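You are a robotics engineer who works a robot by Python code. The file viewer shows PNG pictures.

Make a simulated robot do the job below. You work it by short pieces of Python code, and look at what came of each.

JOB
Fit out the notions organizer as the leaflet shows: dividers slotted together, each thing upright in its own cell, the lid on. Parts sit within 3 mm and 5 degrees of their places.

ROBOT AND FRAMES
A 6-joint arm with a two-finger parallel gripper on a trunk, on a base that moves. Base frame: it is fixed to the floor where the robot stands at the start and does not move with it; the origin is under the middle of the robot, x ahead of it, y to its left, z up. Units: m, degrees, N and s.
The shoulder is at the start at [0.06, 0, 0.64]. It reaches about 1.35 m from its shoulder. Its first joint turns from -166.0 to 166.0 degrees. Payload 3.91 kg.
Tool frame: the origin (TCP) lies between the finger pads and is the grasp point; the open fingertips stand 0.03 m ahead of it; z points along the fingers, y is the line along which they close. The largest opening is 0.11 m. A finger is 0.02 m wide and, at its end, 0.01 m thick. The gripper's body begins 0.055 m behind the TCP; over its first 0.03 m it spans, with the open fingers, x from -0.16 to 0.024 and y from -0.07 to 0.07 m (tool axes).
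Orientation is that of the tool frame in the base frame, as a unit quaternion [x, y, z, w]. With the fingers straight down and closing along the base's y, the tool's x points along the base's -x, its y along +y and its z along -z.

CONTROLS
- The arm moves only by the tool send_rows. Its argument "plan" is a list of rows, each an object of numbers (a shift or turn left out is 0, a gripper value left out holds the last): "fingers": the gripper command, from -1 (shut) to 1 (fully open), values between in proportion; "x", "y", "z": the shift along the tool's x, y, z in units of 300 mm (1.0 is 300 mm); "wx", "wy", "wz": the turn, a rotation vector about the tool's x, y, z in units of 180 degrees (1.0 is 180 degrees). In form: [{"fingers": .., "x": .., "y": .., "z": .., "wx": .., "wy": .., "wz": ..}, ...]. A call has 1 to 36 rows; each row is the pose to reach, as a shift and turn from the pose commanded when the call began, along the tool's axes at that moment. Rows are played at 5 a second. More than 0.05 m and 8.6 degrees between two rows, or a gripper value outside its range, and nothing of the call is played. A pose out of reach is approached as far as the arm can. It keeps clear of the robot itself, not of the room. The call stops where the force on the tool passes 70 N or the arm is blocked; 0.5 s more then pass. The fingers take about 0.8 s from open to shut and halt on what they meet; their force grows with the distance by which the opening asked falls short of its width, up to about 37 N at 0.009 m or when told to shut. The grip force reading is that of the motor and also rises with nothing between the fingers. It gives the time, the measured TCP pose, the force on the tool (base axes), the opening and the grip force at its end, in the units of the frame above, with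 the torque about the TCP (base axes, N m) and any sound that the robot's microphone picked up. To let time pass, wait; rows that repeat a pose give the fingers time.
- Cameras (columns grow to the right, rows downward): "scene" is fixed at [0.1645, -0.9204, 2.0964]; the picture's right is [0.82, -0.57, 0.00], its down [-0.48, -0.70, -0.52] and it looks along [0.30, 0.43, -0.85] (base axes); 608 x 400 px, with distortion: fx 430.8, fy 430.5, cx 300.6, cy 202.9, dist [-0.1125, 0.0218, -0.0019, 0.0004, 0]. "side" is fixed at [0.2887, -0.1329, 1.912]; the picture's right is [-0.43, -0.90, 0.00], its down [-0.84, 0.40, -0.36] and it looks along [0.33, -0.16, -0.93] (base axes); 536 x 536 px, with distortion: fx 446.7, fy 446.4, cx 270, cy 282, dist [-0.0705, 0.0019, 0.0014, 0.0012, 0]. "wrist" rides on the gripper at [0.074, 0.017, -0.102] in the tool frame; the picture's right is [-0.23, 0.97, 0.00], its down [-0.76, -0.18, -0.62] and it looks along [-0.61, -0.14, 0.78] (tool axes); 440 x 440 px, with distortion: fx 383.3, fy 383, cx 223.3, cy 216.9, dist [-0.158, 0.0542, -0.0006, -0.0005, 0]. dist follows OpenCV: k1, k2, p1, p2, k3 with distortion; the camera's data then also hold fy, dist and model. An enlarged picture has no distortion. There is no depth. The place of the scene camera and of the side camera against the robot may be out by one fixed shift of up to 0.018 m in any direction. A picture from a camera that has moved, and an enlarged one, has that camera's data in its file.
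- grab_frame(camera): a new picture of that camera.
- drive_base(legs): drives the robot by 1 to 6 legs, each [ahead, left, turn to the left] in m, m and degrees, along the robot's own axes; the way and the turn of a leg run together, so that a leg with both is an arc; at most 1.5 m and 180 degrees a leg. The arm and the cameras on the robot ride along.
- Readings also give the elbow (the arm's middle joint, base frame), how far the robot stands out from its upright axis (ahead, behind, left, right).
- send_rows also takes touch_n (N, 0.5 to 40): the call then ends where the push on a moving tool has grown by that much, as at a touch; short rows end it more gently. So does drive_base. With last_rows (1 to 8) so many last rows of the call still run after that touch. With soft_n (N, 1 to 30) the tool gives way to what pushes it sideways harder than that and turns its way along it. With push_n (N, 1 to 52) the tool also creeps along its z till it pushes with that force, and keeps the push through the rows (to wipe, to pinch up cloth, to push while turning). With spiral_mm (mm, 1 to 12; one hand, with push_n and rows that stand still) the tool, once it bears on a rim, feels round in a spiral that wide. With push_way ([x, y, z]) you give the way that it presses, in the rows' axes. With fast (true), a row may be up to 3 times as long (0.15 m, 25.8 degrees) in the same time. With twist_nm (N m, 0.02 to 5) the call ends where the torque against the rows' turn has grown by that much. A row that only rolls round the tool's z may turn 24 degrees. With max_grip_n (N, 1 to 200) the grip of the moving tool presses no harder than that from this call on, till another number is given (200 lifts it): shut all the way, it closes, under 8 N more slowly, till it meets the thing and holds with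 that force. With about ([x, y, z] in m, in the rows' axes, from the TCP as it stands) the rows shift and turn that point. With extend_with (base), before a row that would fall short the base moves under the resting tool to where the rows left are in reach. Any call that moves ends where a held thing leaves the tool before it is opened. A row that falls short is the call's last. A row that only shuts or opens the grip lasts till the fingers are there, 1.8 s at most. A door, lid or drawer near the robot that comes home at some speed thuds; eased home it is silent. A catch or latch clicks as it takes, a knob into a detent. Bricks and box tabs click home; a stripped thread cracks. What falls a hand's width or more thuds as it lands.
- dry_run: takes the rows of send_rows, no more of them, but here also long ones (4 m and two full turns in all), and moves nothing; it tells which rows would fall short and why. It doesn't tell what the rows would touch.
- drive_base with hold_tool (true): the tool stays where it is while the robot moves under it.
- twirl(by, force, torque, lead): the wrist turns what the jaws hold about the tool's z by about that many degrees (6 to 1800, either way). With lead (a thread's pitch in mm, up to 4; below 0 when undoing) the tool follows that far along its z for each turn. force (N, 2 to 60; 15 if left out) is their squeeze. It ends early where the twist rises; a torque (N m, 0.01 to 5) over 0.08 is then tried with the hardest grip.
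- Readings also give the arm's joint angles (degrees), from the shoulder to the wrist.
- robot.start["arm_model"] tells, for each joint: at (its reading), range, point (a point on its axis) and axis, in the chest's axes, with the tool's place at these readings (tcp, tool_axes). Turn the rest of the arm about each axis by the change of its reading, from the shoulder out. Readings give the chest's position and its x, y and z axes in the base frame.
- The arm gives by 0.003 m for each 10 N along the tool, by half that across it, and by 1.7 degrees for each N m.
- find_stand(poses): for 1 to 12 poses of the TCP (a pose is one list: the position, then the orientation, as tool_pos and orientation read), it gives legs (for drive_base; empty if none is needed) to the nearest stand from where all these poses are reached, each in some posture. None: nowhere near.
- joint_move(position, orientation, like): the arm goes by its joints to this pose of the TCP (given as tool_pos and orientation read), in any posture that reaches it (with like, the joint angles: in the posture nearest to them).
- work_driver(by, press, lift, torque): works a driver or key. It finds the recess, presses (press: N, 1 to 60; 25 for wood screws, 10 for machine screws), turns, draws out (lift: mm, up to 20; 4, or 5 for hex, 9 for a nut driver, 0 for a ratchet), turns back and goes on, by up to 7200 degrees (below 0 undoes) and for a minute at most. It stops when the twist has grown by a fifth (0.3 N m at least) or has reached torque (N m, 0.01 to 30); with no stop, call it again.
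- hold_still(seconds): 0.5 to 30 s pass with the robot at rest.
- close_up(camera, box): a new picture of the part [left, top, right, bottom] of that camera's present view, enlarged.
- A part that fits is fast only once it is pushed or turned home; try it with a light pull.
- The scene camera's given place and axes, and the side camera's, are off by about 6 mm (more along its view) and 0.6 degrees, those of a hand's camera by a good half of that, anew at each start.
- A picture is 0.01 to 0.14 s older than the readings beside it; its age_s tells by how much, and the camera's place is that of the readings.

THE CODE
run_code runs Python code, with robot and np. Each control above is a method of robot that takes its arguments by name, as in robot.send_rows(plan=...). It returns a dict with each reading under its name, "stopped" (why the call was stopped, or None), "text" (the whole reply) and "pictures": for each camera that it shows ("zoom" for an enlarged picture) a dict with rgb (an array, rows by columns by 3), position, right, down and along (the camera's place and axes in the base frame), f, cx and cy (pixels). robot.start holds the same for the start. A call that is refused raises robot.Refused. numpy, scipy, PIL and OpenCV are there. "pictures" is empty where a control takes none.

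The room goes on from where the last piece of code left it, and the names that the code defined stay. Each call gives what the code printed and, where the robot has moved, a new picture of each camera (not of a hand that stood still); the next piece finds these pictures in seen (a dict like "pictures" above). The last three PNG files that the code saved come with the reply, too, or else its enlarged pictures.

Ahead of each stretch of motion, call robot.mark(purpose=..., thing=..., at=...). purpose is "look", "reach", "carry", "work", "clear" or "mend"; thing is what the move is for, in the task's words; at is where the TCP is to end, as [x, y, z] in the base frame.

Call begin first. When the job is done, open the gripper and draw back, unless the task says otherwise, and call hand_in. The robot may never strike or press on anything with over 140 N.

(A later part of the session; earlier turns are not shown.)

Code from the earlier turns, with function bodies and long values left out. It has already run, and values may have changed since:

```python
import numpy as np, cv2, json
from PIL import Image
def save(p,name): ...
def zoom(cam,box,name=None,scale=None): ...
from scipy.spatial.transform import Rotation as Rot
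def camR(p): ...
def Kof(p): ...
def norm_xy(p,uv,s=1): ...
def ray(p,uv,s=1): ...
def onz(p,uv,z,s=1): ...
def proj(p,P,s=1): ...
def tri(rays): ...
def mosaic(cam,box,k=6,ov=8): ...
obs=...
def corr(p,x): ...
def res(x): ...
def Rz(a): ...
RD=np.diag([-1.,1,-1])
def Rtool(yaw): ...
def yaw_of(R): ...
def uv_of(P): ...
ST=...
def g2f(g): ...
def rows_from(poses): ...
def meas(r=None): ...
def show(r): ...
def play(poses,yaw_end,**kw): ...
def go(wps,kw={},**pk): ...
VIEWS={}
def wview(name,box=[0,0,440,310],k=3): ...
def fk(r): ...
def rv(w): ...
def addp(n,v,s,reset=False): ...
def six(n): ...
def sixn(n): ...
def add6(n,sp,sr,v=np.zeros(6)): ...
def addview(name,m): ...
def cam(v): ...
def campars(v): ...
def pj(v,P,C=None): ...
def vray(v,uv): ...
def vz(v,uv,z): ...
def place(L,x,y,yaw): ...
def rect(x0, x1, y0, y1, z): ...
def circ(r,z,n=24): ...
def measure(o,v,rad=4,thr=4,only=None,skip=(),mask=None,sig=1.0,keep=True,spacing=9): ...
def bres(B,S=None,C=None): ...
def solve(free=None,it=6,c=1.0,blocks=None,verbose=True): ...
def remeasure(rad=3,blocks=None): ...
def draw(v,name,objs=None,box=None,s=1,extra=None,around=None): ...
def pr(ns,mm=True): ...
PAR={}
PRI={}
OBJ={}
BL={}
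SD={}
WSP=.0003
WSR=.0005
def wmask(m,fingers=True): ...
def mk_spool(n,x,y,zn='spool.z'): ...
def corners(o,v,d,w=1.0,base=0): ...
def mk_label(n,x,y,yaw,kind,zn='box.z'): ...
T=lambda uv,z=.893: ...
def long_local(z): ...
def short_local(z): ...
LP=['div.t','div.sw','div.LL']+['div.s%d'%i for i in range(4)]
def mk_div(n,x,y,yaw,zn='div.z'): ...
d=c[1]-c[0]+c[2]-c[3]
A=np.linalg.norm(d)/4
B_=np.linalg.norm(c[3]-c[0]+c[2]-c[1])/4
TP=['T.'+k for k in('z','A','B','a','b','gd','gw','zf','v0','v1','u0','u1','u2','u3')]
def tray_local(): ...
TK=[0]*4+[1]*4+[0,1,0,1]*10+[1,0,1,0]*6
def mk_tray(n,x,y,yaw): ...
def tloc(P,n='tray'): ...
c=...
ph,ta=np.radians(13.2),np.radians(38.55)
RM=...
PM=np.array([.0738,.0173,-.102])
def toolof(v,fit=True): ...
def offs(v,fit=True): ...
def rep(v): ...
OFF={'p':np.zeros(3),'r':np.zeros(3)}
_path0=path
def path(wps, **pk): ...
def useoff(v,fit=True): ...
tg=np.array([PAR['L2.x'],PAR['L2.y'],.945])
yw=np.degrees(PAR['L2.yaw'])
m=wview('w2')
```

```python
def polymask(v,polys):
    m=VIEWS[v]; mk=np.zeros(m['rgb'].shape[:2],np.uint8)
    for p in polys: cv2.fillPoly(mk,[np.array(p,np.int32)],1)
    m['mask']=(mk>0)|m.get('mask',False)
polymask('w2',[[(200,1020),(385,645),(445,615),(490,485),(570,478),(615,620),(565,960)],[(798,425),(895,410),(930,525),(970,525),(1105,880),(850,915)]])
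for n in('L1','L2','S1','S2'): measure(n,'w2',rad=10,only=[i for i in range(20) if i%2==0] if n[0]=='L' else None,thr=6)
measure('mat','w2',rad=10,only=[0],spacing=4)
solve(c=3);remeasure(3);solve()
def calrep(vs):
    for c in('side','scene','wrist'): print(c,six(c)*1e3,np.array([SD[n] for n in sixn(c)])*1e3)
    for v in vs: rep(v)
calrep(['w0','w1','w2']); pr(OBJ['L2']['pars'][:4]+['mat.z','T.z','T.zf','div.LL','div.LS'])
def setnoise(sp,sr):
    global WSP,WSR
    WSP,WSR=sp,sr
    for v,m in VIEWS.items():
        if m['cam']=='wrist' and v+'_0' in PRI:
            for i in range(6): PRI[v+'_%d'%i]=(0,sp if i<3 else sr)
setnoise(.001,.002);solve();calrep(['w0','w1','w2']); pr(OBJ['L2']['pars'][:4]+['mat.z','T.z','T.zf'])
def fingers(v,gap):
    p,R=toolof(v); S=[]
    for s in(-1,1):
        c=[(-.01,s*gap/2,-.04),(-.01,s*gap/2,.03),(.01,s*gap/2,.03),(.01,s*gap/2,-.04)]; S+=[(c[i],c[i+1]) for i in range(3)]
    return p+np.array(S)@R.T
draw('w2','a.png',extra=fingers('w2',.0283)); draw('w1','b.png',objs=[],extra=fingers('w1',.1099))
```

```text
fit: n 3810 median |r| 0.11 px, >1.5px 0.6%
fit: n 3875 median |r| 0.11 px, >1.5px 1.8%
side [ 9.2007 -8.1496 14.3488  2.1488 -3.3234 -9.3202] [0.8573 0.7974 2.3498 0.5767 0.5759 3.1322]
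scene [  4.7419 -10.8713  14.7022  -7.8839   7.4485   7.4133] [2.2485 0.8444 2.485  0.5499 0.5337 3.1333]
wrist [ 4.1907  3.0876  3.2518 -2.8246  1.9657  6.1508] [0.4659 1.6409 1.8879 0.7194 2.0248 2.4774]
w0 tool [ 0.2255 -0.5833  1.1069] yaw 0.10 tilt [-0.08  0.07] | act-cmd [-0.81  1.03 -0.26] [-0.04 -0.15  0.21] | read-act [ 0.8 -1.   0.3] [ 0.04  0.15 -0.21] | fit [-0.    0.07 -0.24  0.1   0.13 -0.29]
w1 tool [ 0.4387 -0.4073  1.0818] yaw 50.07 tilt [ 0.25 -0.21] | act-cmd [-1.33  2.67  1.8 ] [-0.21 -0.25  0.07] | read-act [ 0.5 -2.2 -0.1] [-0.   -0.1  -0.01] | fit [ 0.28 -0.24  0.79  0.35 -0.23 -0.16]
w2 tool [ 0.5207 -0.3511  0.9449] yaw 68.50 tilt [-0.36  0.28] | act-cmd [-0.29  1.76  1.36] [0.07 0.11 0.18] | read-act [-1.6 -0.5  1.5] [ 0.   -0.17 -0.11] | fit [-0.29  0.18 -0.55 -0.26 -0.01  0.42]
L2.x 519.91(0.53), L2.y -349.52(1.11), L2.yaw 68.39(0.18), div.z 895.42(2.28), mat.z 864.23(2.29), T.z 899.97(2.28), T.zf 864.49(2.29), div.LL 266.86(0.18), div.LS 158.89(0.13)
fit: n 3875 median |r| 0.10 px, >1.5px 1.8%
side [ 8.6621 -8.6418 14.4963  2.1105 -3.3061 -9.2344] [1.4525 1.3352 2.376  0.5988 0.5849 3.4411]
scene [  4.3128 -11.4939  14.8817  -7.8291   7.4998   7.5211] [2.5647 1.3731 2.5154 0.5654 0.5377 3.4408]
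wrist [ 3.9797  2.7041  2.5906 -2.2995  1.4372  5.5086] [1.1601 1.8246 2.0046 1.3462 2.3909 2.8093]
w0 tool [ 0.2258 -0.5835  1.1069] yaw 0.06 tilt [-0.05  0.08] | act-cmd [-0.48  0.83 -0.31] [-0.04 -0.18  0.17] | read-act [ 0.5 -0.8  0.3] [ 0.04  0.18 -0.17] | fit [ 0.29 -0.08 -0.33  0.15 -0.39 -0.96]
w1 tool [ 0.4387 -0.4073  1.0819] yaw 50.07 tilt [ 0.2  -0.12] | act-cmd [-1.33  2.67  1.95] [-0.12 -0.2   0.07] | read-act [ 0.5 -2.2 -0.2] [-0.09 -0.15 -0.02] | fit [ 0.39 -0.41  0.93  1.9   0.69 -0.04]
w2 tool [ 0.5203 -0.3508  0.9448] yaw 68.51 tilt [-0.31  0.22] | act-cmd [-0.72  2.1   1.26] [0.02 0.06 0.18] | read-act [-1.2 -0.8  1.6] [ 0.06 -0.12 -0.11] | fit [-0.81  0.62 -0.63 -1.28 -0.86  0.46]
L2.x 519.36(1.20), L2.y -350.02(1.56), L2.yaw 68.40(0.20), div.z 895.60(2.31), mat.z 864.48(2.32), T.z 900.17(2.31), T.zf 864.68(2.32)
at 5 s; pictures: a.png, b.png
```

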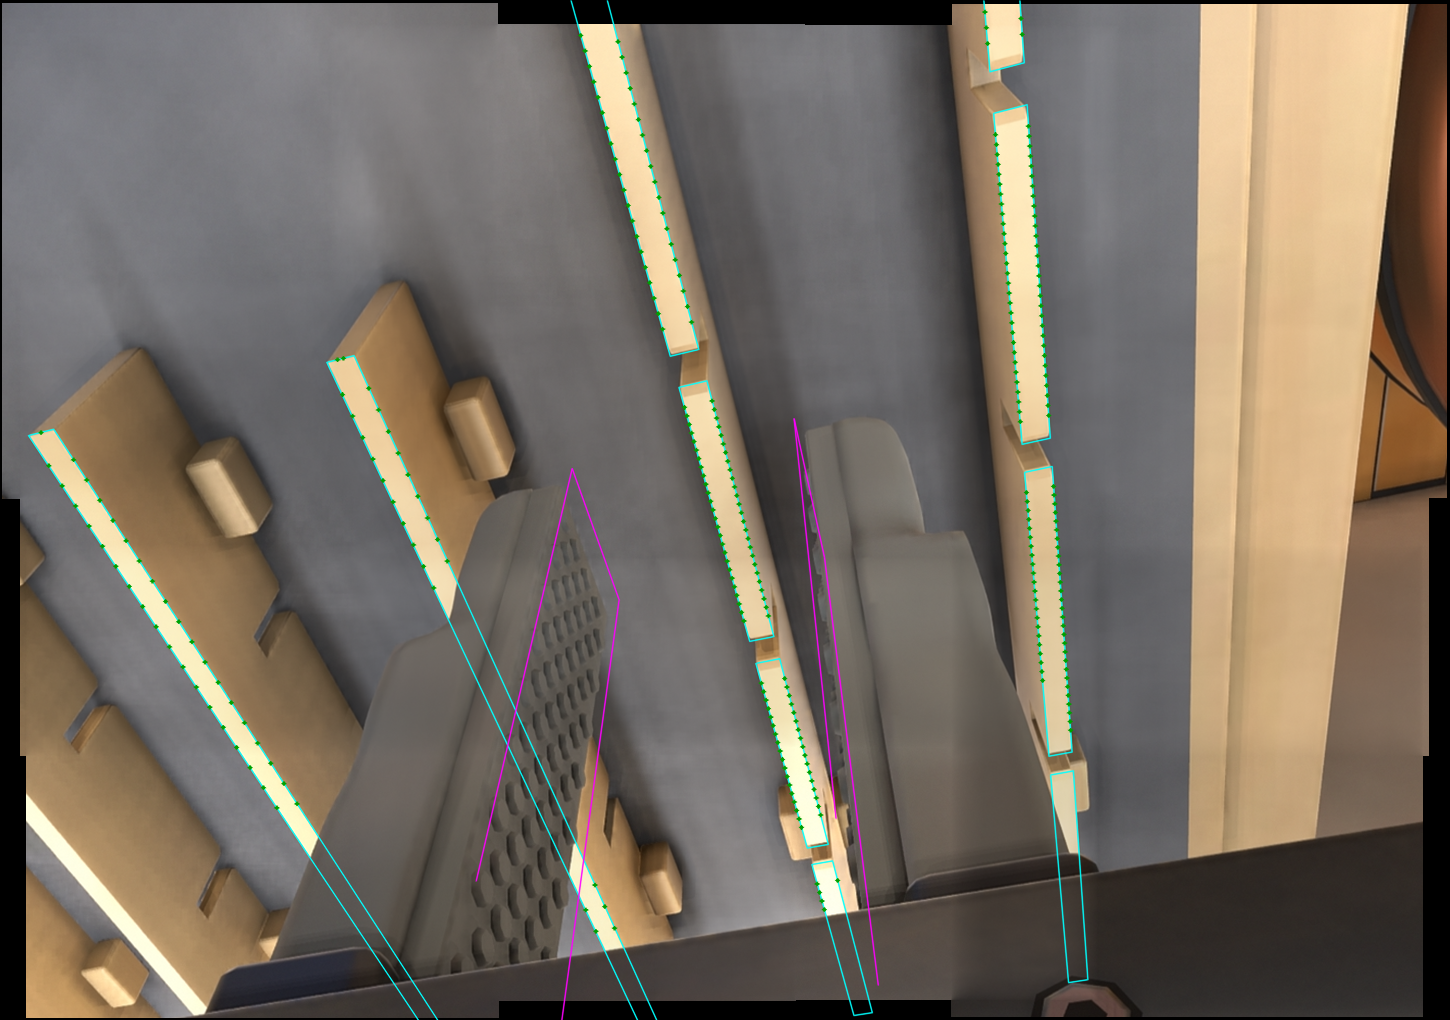

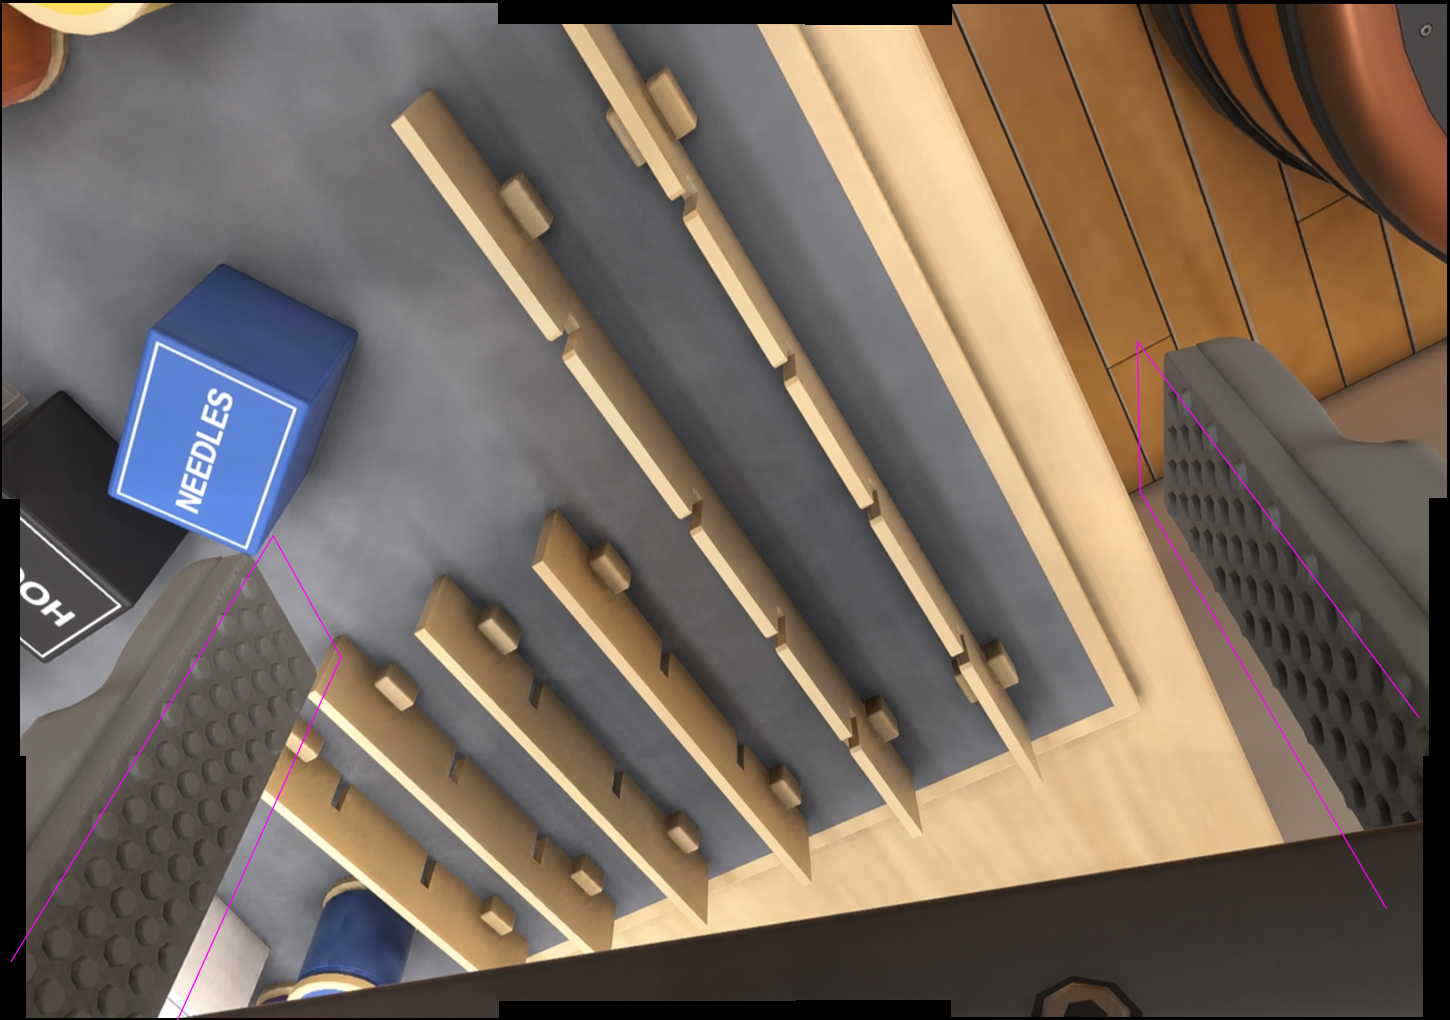

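```python
addp('fing.z',.028,.005);addp('fing.w',.0095,.001);addp('fing.o',0,.001)
def mk_fing(v,gap):
    def fn():
        p,R=toolof(v); S=[]
        for s in(-1,1):
            y=s*(gap/2+PAR['fing.o']); w=PAR['fing.w']; z=PAR['fing.z']; c=[(-w,y,-.04),(-w,y,z),(w,y,z),(w,y,-.04)]; S+=[(c[i],c[(i+1)%4]) for i in range(4)]
        return p+np.array(S)@R.T
    OBJ['fing'+v]=dict(fn=fn,kinds=[0]*8,pars=['fing.z','fing.w','fing.o']+sixn(v+'_'))
def fcorn(v,d):
    idx=[];pts=[]
    for (s,i),p in d.items(): idx+=[4*s+i,4*s+i-1]; pts+=[p,p]
    BL[('fing'+v,v)]=dict(o='fing'+v,v=v,idx=np.array(idx),pts=np.array(pts,float),w=np.full(len(idx),.25),args={},fixed=True)
def remeasure(rad=3,blocks=None):
    for k in list(BL) if blocks is None else blocks:
        if k in BL and not BL[k].get('fixed'): measure(k[0],k[1],rad=rad,**BL[k]['args'])
mk_fing('w1',.1099);mk_fing('w2',.0283)
fcorn('w1',{(0,2):(247,552),(0,1):(317,673),(1,2):(1165,352),(1,1):(1165,511)})
fcorn('w2',{(0,2):(563,485),(0,1):(607,616),(1,2):(805,431)})
solve(c=4);solve(c=2); pr(['fing.z','fing.w','fing.o']); print(bres(BL[('fingw1','w1')]),bres(BL[('fingw2','w2')]))
calrep(['w0','w1','w2']); pr(OBJ['L2']['pars'][:4]+['mat.z','T.z','T.zf'])
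```

```text
fit: n 3889 median |r| 0.11 px, >1.5px 2.0%
fit: n 3889 median |r| 0.10 px, >1.5px 2.0%
fing.z 24.04(2.13), fing.w 9.65(0.21), fing.o 0.77(0.17)
[-1.0386  0.4004 -0.0283  0.6236 -0.0592 -0.0892 -0.0713  4.0312] [ 3.4406 -2.9586  0.4578  0.1673  0.5063 -0.4753]
side [ 8.6934 -8.2506 13.5304  1.9382 -3.4278 -5.3926] [1.146  0.9281 2.1875 0.5876 0.5736 2.3375]
scene [  7.4575 -11.1561  14.5404  -8.3626   7.5302  11.2896] [1.4568 1.0617 2.3315 0.5477 0.5253 2.3386]
wrist [ 3.6908  3.5174  4.2807 -2.2492  3.7498  2.3785] [0.2655 1.3259 1.6512 1.3346 1.7607 1.9728]
w0 tool [ 0.226  -0.5831  1.1069] yaw 0.06 tilt [-0.04  0.09] | act-cmd [-0.28  1.22 -0.3 ] [-0.03 -0.19  0.17] | read-act [ 0.3 -1.2  0.3] [ 0.03  0.19 -0.17] | fit [ 0.47  0.28 -0.32  0.34 -0.56 -0.95]
w1 tool [ 0.4385 -0.4075  1.082 ] yaw 50.07 tilt [ 0.19 -0.13] | act-cmd [-1.52  2.54  1.97] [-0.13 -0.19  0.07] | read-act [ 0.7 -2.  -0.3] [-0.08 -0.16 -0.01] | fit [ 0.2  -0.51  0.97  1.67  0.8  -0.18]
w2 tool [ 0.5202 -0.351   0.9448] yaw 68.50 tilt [-0.31  0.22] | act-cmd [-0.76  1.81  1.27] [0.01 0.07 0.18] | read-act [-1.1 -0.6  1.6] [ 0.07 -0.12 -0.11] | fit [-0.84  0.34 -0.61 -1.38 -0.8   0.42]
L2.x 520.30(0.68), L2.y -348.93(0.69), L2.yaw 68.63(0.13), div.z 894.82(2.12), mat.z 863.69(2.12), T.z 899.39(2.12), T.zf 863.77(2.12)
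at 5 s; pictures: none, as the robot has not moved
```

```python
useoff('w2')
tg=np.array([PAR['L2.x'],PAR['L2.y'],.900]); yw=np.degrees(PAR['L2.yaw'])
P=path([(tg,yw,.018)],acc=.008)
P+= [(P[-1][0],P[-1][1],0.0)]
robot.mark(purpose='reach',thing='long divider',at=[float(x) for x in tg])
r=play(P,yw)
m=wview('w3'); addview('w3',m); wmask(m,False); rep('w3')
draw('w3','a.png',objs=['L1','L2','S1','S2','S3','mat'])
```

```text
t 7.1 pos [ 0.52   -0.3506  0.9009] yaw 68.40 tilt [0. 0.] cmd-meas mm [ 1.1 -0.1 -2.2] F [-0.2, -0.6, 0.8] T [0.0, 0.01, -0.02] gap 0.0032 37.1 stop None
    joint angles: [37.3, -0.6, 0.0, 108.7, 0.0, 71.7, -105.7] | joints allow a turn about the tool's z of: [270.0, -60.0]
w3 cam in tool [ 0.0731  0.0183 -0.1019] [-27.2594 -34.4964  98.8318]
w3 tool [ 0.5193 -0.3498  0.9007] yaw 68.39 tilt [-0.02 -0.12] | act-cmd [-1.73  0.95  1.93] [-0.11  0.09 -0.06] | read-act [ 0.7 -0.8  0.2] [ 0.12 -0.02  0.01] | fit [0. 0. 0. 0. 0. 0.]
at 7 s; pictures: scene, wrist, side, a.png
```

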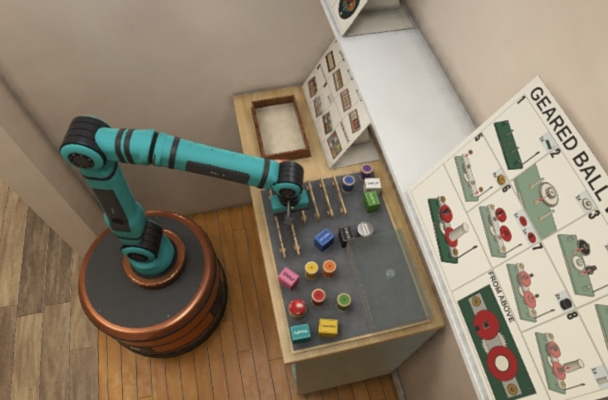

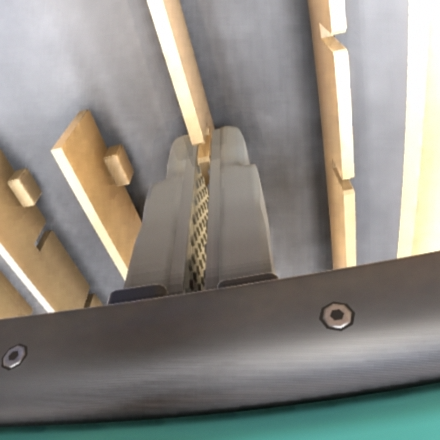

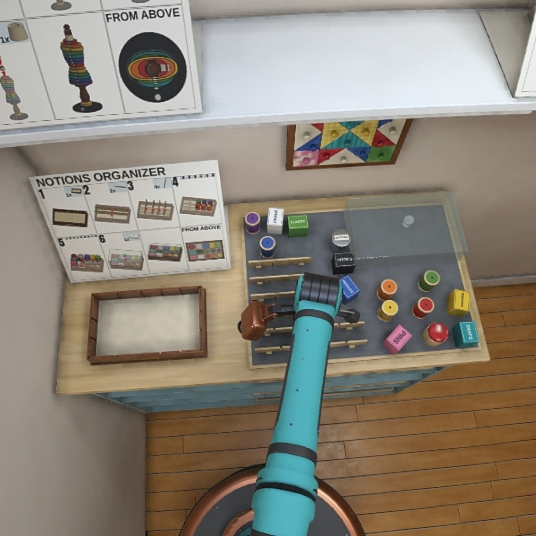

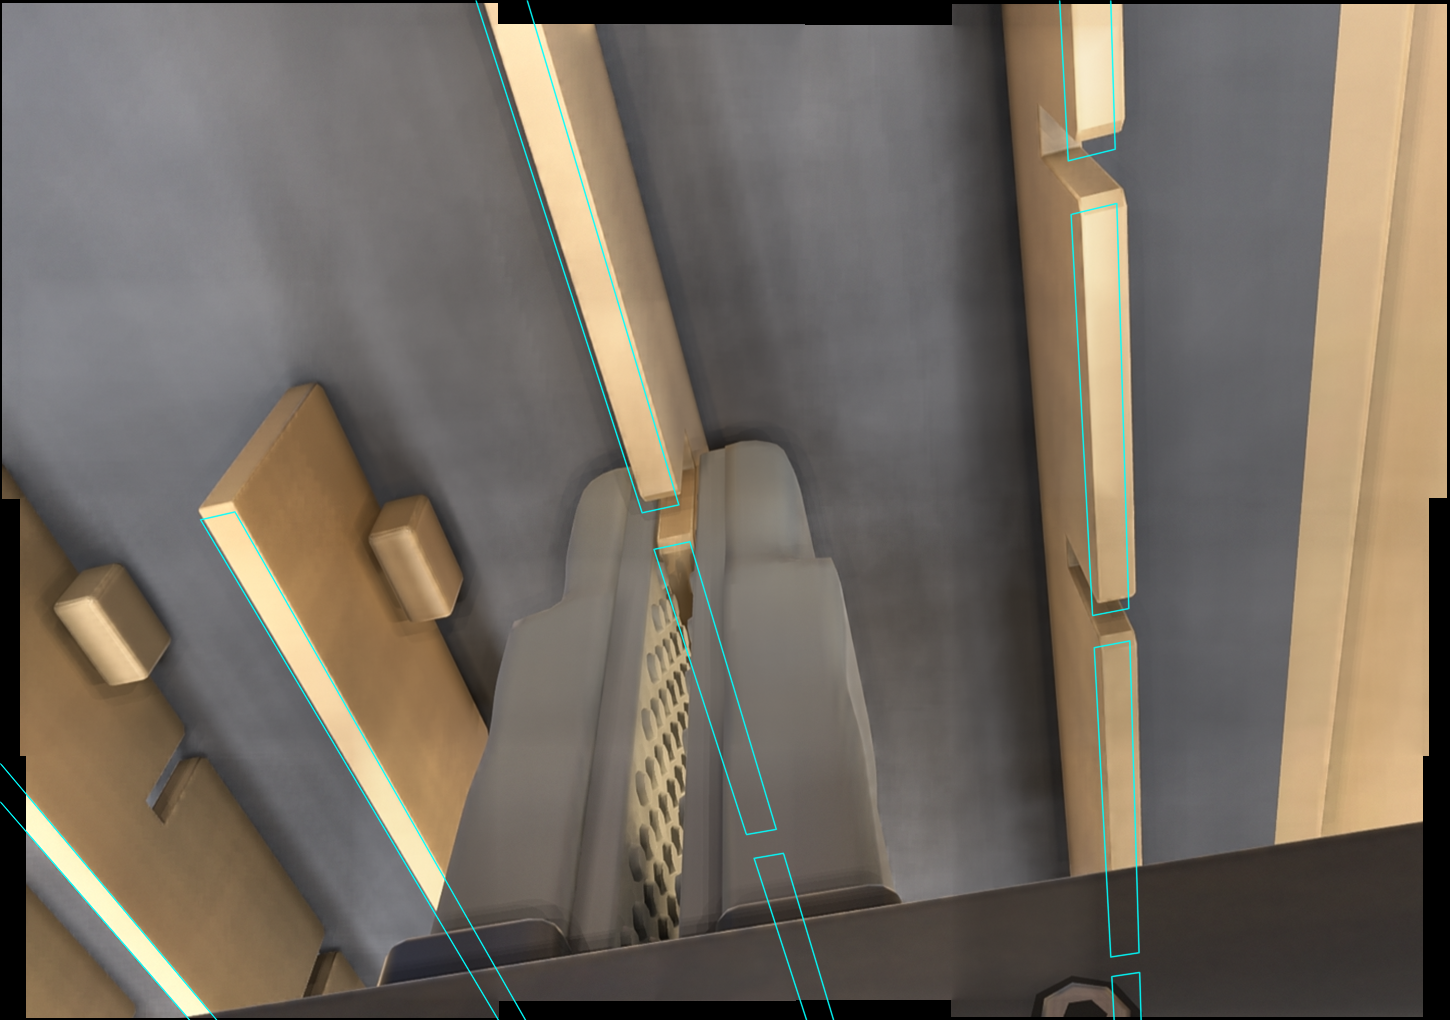

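```python
polymask('w3',[[(375,990),(505,615),(560,595),(580,475),(640,455),(650,520),(700,510),(705,440),(795,435),(825,550),(845,555),(910,905)]])
ev=[i for i in range(20) if i%2==0]
measure('L1','w3',rad=14,only=ev,thr=6);measure('S1','w3',rad=14,only=[0,2],thr=6);measure('S2','w3',rad=6,only=[0,2],thr=6);measure('mat','w3',rad=14,only=[0],spacing=4)
solve(c=4,free=sixn('w3_'))
# slot floors and far ends give the place along the dividers
measure('S1','w3',rad=14,thr=4,spacing=4); BL[('S1','w3')]['args']['spacing']=4
solve(c=4,free=sixn('w3_')); remeasure(3,[k for k in BL if k[1]=='w3']); solve(c=1.5); rep('w3'); print([round(SD[n]*1e3,2) for n in sixn('w3_')])
draw('w3','a.png',objs=['L1','L2','S1','S2','S3','mat'])
```

```text
fit: n 159 median |r| 0.23 px, >1.5px 0.6%
fit: n 165 median |r| 0.23 px, >1.5px 0.6%
fit: n 4052 median |r| 0.11 px, >1.5px 1.9%
w3 tool [ 0.5202 -0.349   0.9002] yaw 68.44 tilt [-0.01 -0.08] | act-cmd [-0.85  1.72  1.49] [-0.07  0.08 -0.01] | read-act [-0.2 -1.6  0.7] [ 0.08 -0.01 -0.04] | fit [ 0.91  0.65 -0.5   0.8  -0.17  0.88]
[np.float64(0.55), np.float64(0.56), np.float64(0.52), np.float64(1.54), np.float64(1.28), np.float64(1.06)]
at 7 s; pictures: a.png
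```

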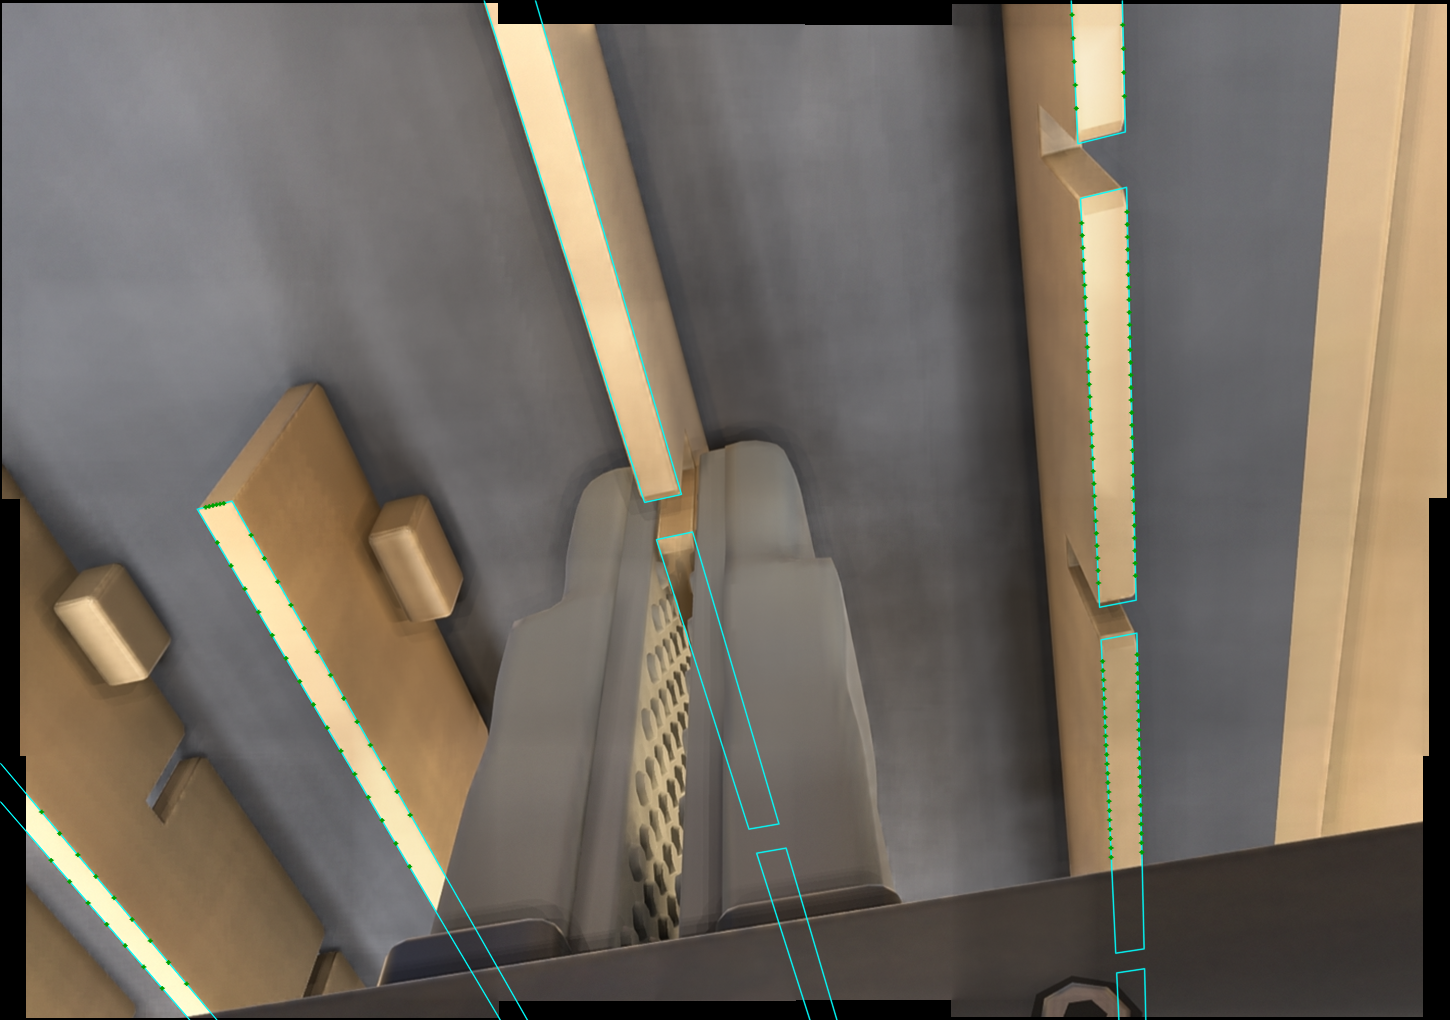

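```python
def seat(n,v,z):
    """pose of standing object n (top centre at z) in the tool frame of view v"""
    p,R=toolof(v); return R.T@(np.array([PAR[n+'.x'],PAR[n+'.y'],z])-p),R.T@Rz(np.degrees(PAR[n+'.yaw']))
hp,hR=seat('L2','w3',PAR['div.z']); print(hp*1e3,Rot.from_matrix(hR@RD.T).as_rotvec(degrees=True))
def twor(L,n='tray'): return place(np.array(L,float),PAR[n+'.x'],PAR[n+'.y'],PAR[n+'.yaw'])
ty=np.degrees(PAR['tray.yaw']); HD=PAR['div.z']-PAR['mat.z']; print(ty,HD)
tg=twor([0,.018,PAR['T.z']+.005+HD])-Rtool(ty)@hp; print(tg)
p0,_=toolof('w3')
OFF['p']=np.array([-.0014,.0022,.0018]);OFF['r']=np.radians([-.05,.03,.05])
robot.mark(purpose='carry',thing='long divider',at=[float(x) for x in tg])
up=ST['p']+OFF['p']
W=[(up+[0,0,.04],68.5,None),(up+[0.01,0.02,.09],55,None),(tg+[-.01,-.02,.05],ty+14,None),(tg+[0,0,.02],ty,None),(tg,ty,None)]
P=path(W,acc=.010,end_step=.006,rad=.04);print(len(P))
r=go(W,acc=.010,end_step=.006,rad=.04)
```

```text
[0.2647 0.096  5.276 ] [-0.0203 -0.0747 -0.1592]
-111.59812023277365 0.031128951975399555
[ 0.7171 -0.0066  0.9409]
29
t 13.2 pos [ 0.7153 -0.0076  0.9584] yaw -110.78 tilt [-0.09 -0.07] cmd-meas mm [ 2.6 -2.3 -2. ] F [0.0, -0.5, -0.7] T [-0.02, 0.02, -0.06] gap 0.0032 37.3 stop None
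    joint angles: [0.7, 5.8, 0.0, 95.2, -0.1, 78.9, 110.0] | joints allow a turn about the tool's z of: [60.0, -280.0]
t 14.6 pos [ 0.7174 -0.0054  0.9405] yaw -111.44 tilt [-0.03 -0.16] cmd-meas mm [ 1.1 -3.4 -1.4] F [-0.1, -0.6, -0.8] T [-0.03, -0.04, 0.01] gap 0.0032 36.7 stop None
    joint angles: [0.5, 6.0, 0.0, 96.8, -0.2, 77.0, 111.1] | joints allow a turn about the tool's z of: [60.0, -280.0]
at 15 s; pictures: scene, wrist, side
```

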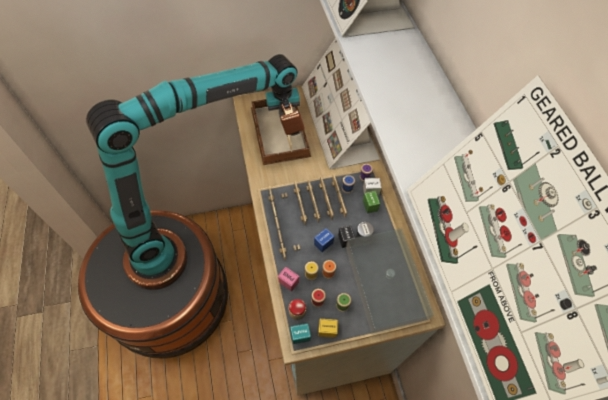

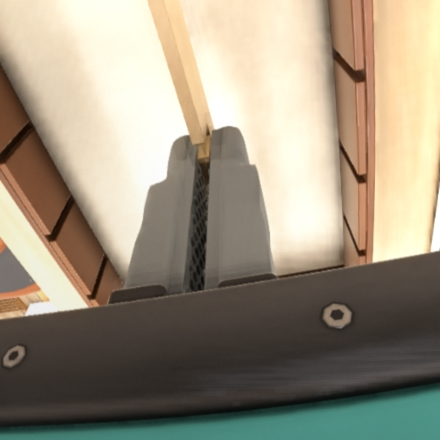

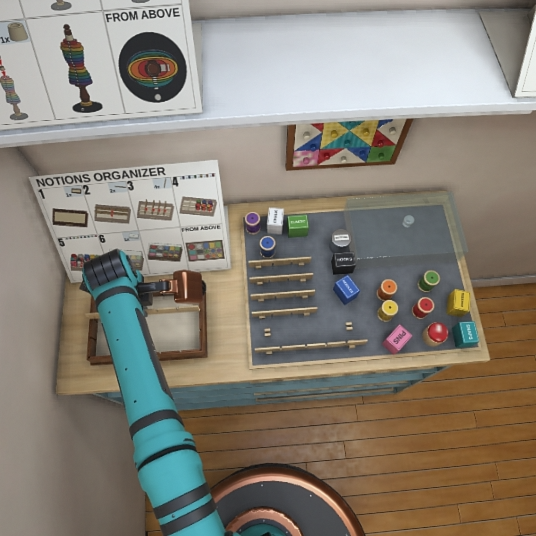

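```python
def stop_views(k,sbox=[80,280,216,366],cbox=[240,92,338,168],wk=3):
    m=wview('w%s'%k,k=wk); addview('w%s'%k,m); wmask(m,False)
    if sbox: addview('s%s'%k,mosaic('side',sbox,6))
    if cbox: addview('c%s'%k,mosaic('scene',cbox,6))
def div_box(lg):
    top=long_local(0) if lg else short_local(0); L=PAR['div.LL' if lg else 'div.LS']/2; t=PAR['div.t']/2; H=PAR['div.H']
    return np.concatenate([top,np.array(rect(-L,L,-t,t,-H)),[[(x,y,0),(x,y,-H)] for x in(-L,L) for y in(-t,t)]])
addp('div.H',HD,.001,True)
def mk_held(n,v,hp,hR,local,kinds,pars,sg=(.0004,.0003,.0005,.005,.003,.003),curve=None):
    h=n+'h'
    if h+'0' not in PAR:
        for i in range(6): addp(h+str(i),0,sg[i])
        HELD[n]=(hp.copy(),hR.copy())
    def pose():
        p,R=toolof(v); x=six(h); return p+R@(HELD[n][0]+x[:3]),R@rv(x[3:])@HELD[n][1]
    def fn(): p,R=pose(); return p+local()@R.T
    OBJ[n+'@'+v]=dict(fn=fn,pose=pose,kinds=kinds,pars=sixn(h)+sixn(v+'_')+pars,curve=curve); return n+'@'+v
HELD={}
stop_views(4)
o=mk_held('L2','w4',hp*[1,0,1],RD,lambda:div_box(True),[1]*20+[0]*8,LP+['div.H'])
rep('w4')
draw('w4','a.png',objs=['tray',o]);draw('s4','b.png',objs=['tray',o],s=1.7);draw('c4','c.png',objs=['tray',o],s=2.2)
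```

```text
w4 cam in tool [ 0.0741  0.0167 -0.1019] [-27.4677 -34.5098  98.8399]
w4 tool [ 0.7171 -0.005   0.9404] yaw -111.44 tilt [ 0.03 -0.21] | act-cmd [-1.39  3.76  1.29] [-0.26 -0.    0.2 ] | read-act [ 0.3 -0.4  0.1] [ 0.05  0.06 -0.  ] | fit [0. 0. 0. 0. 0. 0.]
at 15 s; pictures: a.png, b.png, c.png
```

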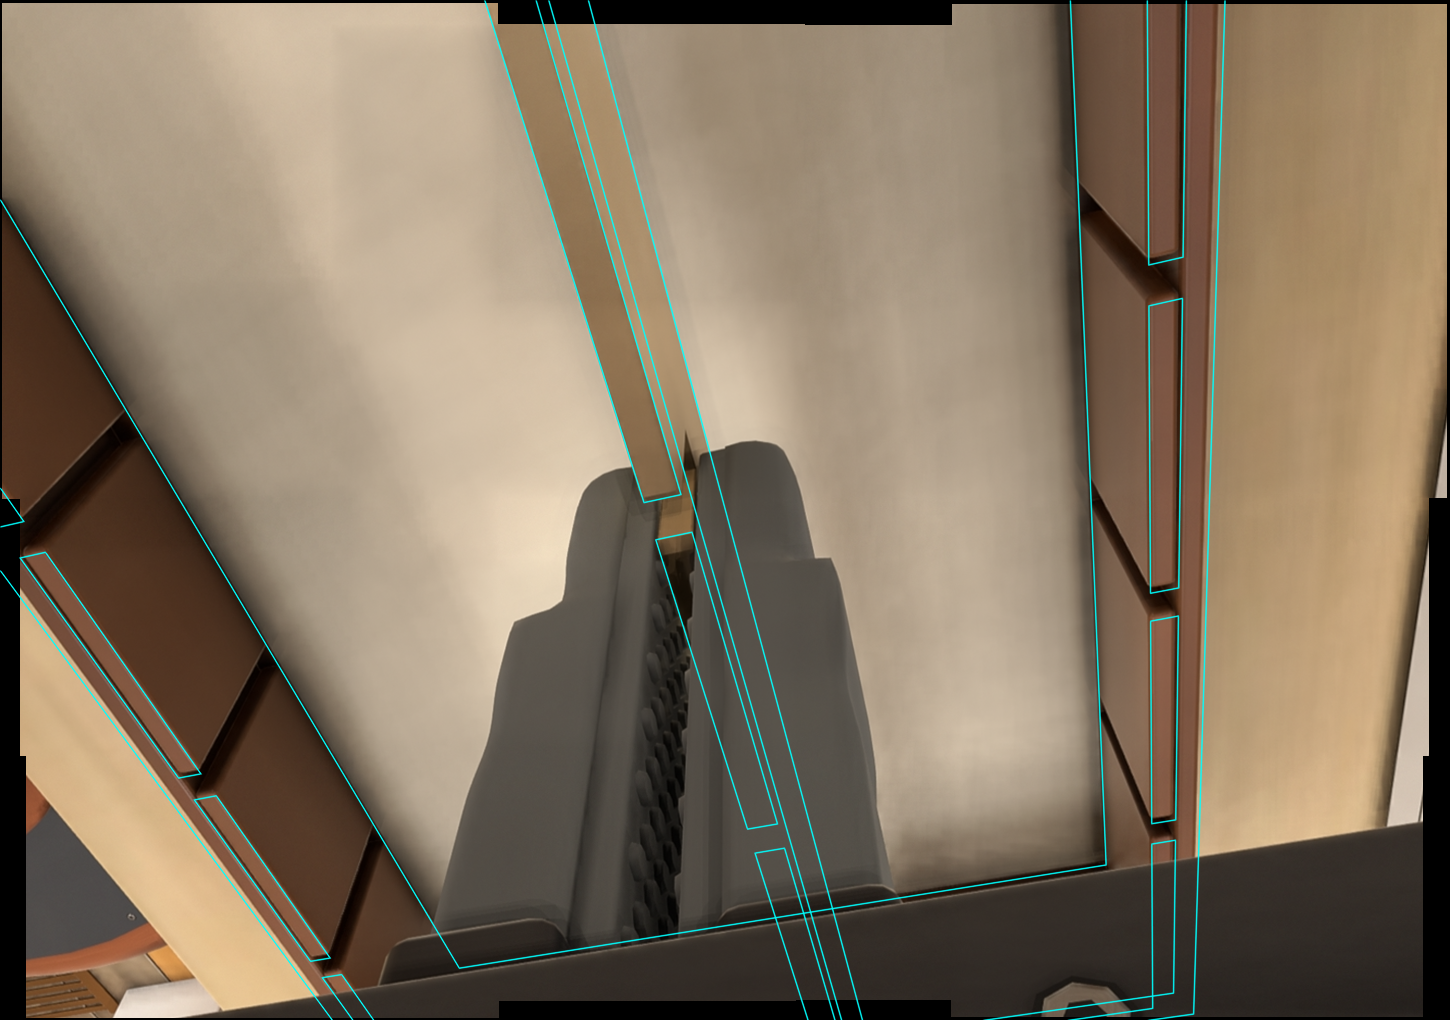

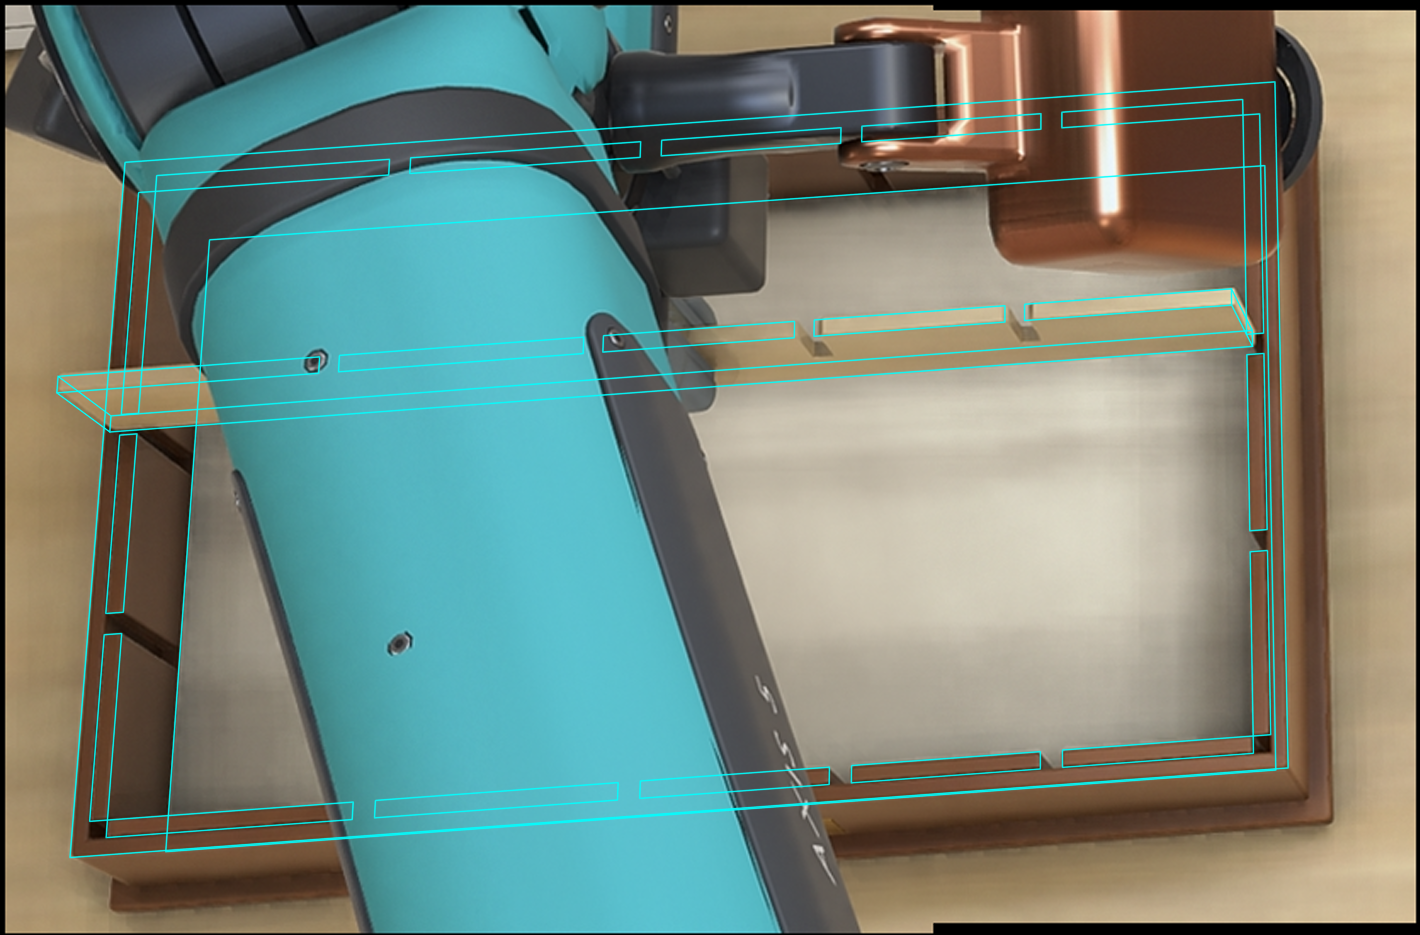

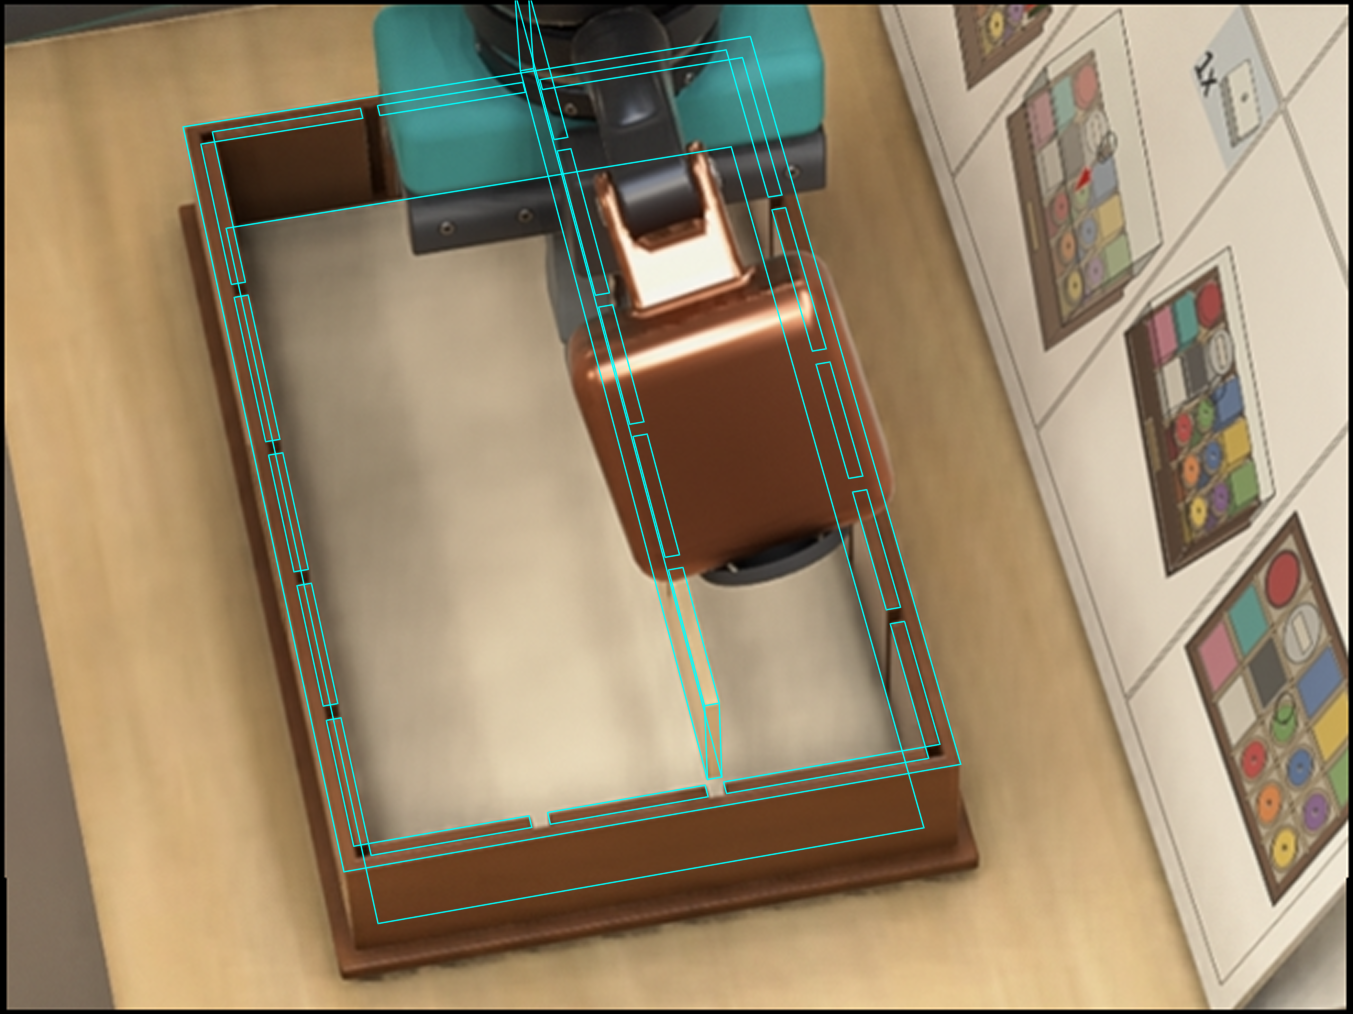

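```python
FM=[[(375,990),(435,925),(505,615),(560,595),(580,475),(640,455),(650,520),(700,510),(705,440),(795,435),(825,550),(845,555),(910,905)]]
polymask('w4',FM)
sc_=lambda P,s:[(x/s,y/s) for x,y in P]
polymask('s4',[sc_([(0,0),(1330,0),(1330,200),(1280,275),(985,275),(985,190),(775,190),(775,300),(725,305),(725,420),(875,935),(350,935),(150,260),(0,150)],1.7)])
polymask('c4',[sc_([(370,0),(835,0),(835,250),(905,500),(850,580),(700,600),(640,590),(540,330),(540,255),(405,262),(370,130)],2.2)])
OBJ[o]['kinds']=[0]*28
tw_skip=[i for i in range(8,72) if i%2==1 and i<48]+list(range(48,72))+[1,3,7]
measure('tray','w4',rad=5,thr=2,skip=tw_skip,spacing=14)
measure(o,'w4',rad=4,thr=2,only=[0,2,4,6,22],spacing=14)
measure(o,'s4',rad=2.5,thr=2,only=list(range(0,20,2))+[3,17,20,24,27],spacing=6)
measure(o,'c4',rad=2.5,thr=2,only=[16,18,20,26,27],spacing=6)
solve(c=2); remeasure(2.5,[k for k in BL if k[1] in('w4','s4','c4')]); solve()
def inbox(o,n='tray',pts=((-.1335,0,-.031),(0,0,-.031),(.1335,0,-.031))):
    p,R=OBJ[o]['pose'](); Q=tloc(p+np.array(pts)@R.T,n); Q[:,2]-=PAR['T.z']; Rr=Rz(-np.degrees(PAR[n+'.yaw']))@R
    print('in tray (mm):',(Q*1e3).round(2).tolist(),'rot',Rot.from_matrix(Rr).as_rotvec(degrees=True).round(2))
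inbox(o); calrep(['w0','w1','w2','w3','w4']); pr(sixn('L2h')+['div.H','div.LL','div.z','mat.z','T.z','T.zf'])
draw('w4','a.png');
a=draw('s4',None,box=(20,190,170,290),s=5);b=draw('s4',None,box=(620,140,770,240),s=5);c_=draw('c4',None,box=(250,270,400,370),s=5)
raw=lambda v,bx,s:cv2.resize(VIEWS[v]['rgb'][bx[1]:bx[3],bx[0]:bx[2]],None,fx=s,fy=s,interpolation=cv2.INTER_CUBIC)
Image.fromarray(np.vstack([np.hstack([a,b]),np.hstack([c_,raw('c4',(250,270,400,370),5)])])).save('b.png')
```

```text
fit: n 4414 median |r| 0.11 px, >1.5px 1.8%
fit: n 4430 median |r| 0.11 px, >1.5px 2.0%
in tray (mm): [[-133.99, 17.37, 4.83], [-0.49, 17.46, 5.29], [133.01, 17.55, 5.76]] rot [-0.11 -0.2   0.04]
side [ 8.4057 -8.5809 13.8861  2.1151 -3.2695 -5.4273] [0.8374 0.8249 0.8953 0.5717 0.5741 1.4746]
scene [  6.9619 -11.8675  14.3496  -7.9641   7.4473  11.3178] [1.183  0.9615 1.2466 0.5538 0.5217 1.4758]
wrist [ 3.6771  3.363   4.1325 -2.4362  3.9022  2.3199] [0.21   0.4092 0.445  1.0318 1.2998 1.3635]
w0 tool [ 0.2258 -0.5834  1.1069] yaw 0.05 tilt [-0.05  0.08] | act-cmd [-0.53  0.92 -0.28] [-0.03 -0.18  0.16] | read-act [ 0.5 -0.9  0.3] [ 0.03  0.18 -0.16] | fit [ 0.25  0.   -0.29  0.28 -0.31 -1.13]
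w1 tool [ 0.4382 -0.4076  1.082 ] yaw 50.06 tilt [ 0.19 -0.13] | act-cmd [-1.78  2.39  2.  ] [-0.13 -0.19  0.06] | read-act [ 1.  -1.9 -0.3] [-0.09 -0.16 -0.  ] | fit [-0.06 -0.65  1.    1.77  0.89 -0.3 ]
w2 tool [ 0.5199 -0.3511  0.9448] yaw 68.49 tilt [-0.32  0.21] | act-cmd [-1.06  1.76  1.31] [-0.    0.08  0.17] | read-act [-0.8 -0.5  1.6] [ 0.08 -0.13 -0.1 ] | fit [-1.14  0.32 -0.55 -1.58 -0.67  0.24]
w3 tool [ 0.5202 -0.3488  0.9001] yaw 68.45 tilt [-0.02 -0.07] | act-cmd [-0.89  1.95  1.36] [-0.06  0.09 -0.  ] | read-act [-0.2 -1.8  0.8] [ 0.07 -0.02 -0.05] | fit [ 0.9   0.86 -0.63  0.91 -0.02  1.02]
w4 tool [ 0.7168 -0.0054  0.9409] yaw -111.47 tilt [-0.02 -0.2 ] | act-cmd [-1.63  3.41  1.82] [-0.25  0.05  0.17] | read-act [ 0.6 -0.  -0.4] [0.04 0.01 0.03] | fit [-0.12 -0.4   0.51  0.3   0.92 -0.54]
L2h0 -0.25(0.28), L2h1 -0.03(0.11), L2h2 -0.00(0.49), L2h3 2.88(1.62), L2h4 -0.18(1.79), L2h5 1.08(1.61), div.H 31.48(0.27), div.LL 266.91(0.15), div.z 894.87(0.68), mat.z 863.74(0.71), T.z 899.37(0.70), T.zf 863.65(0.70)
at 15 s; pictures: a.png, b.png
```

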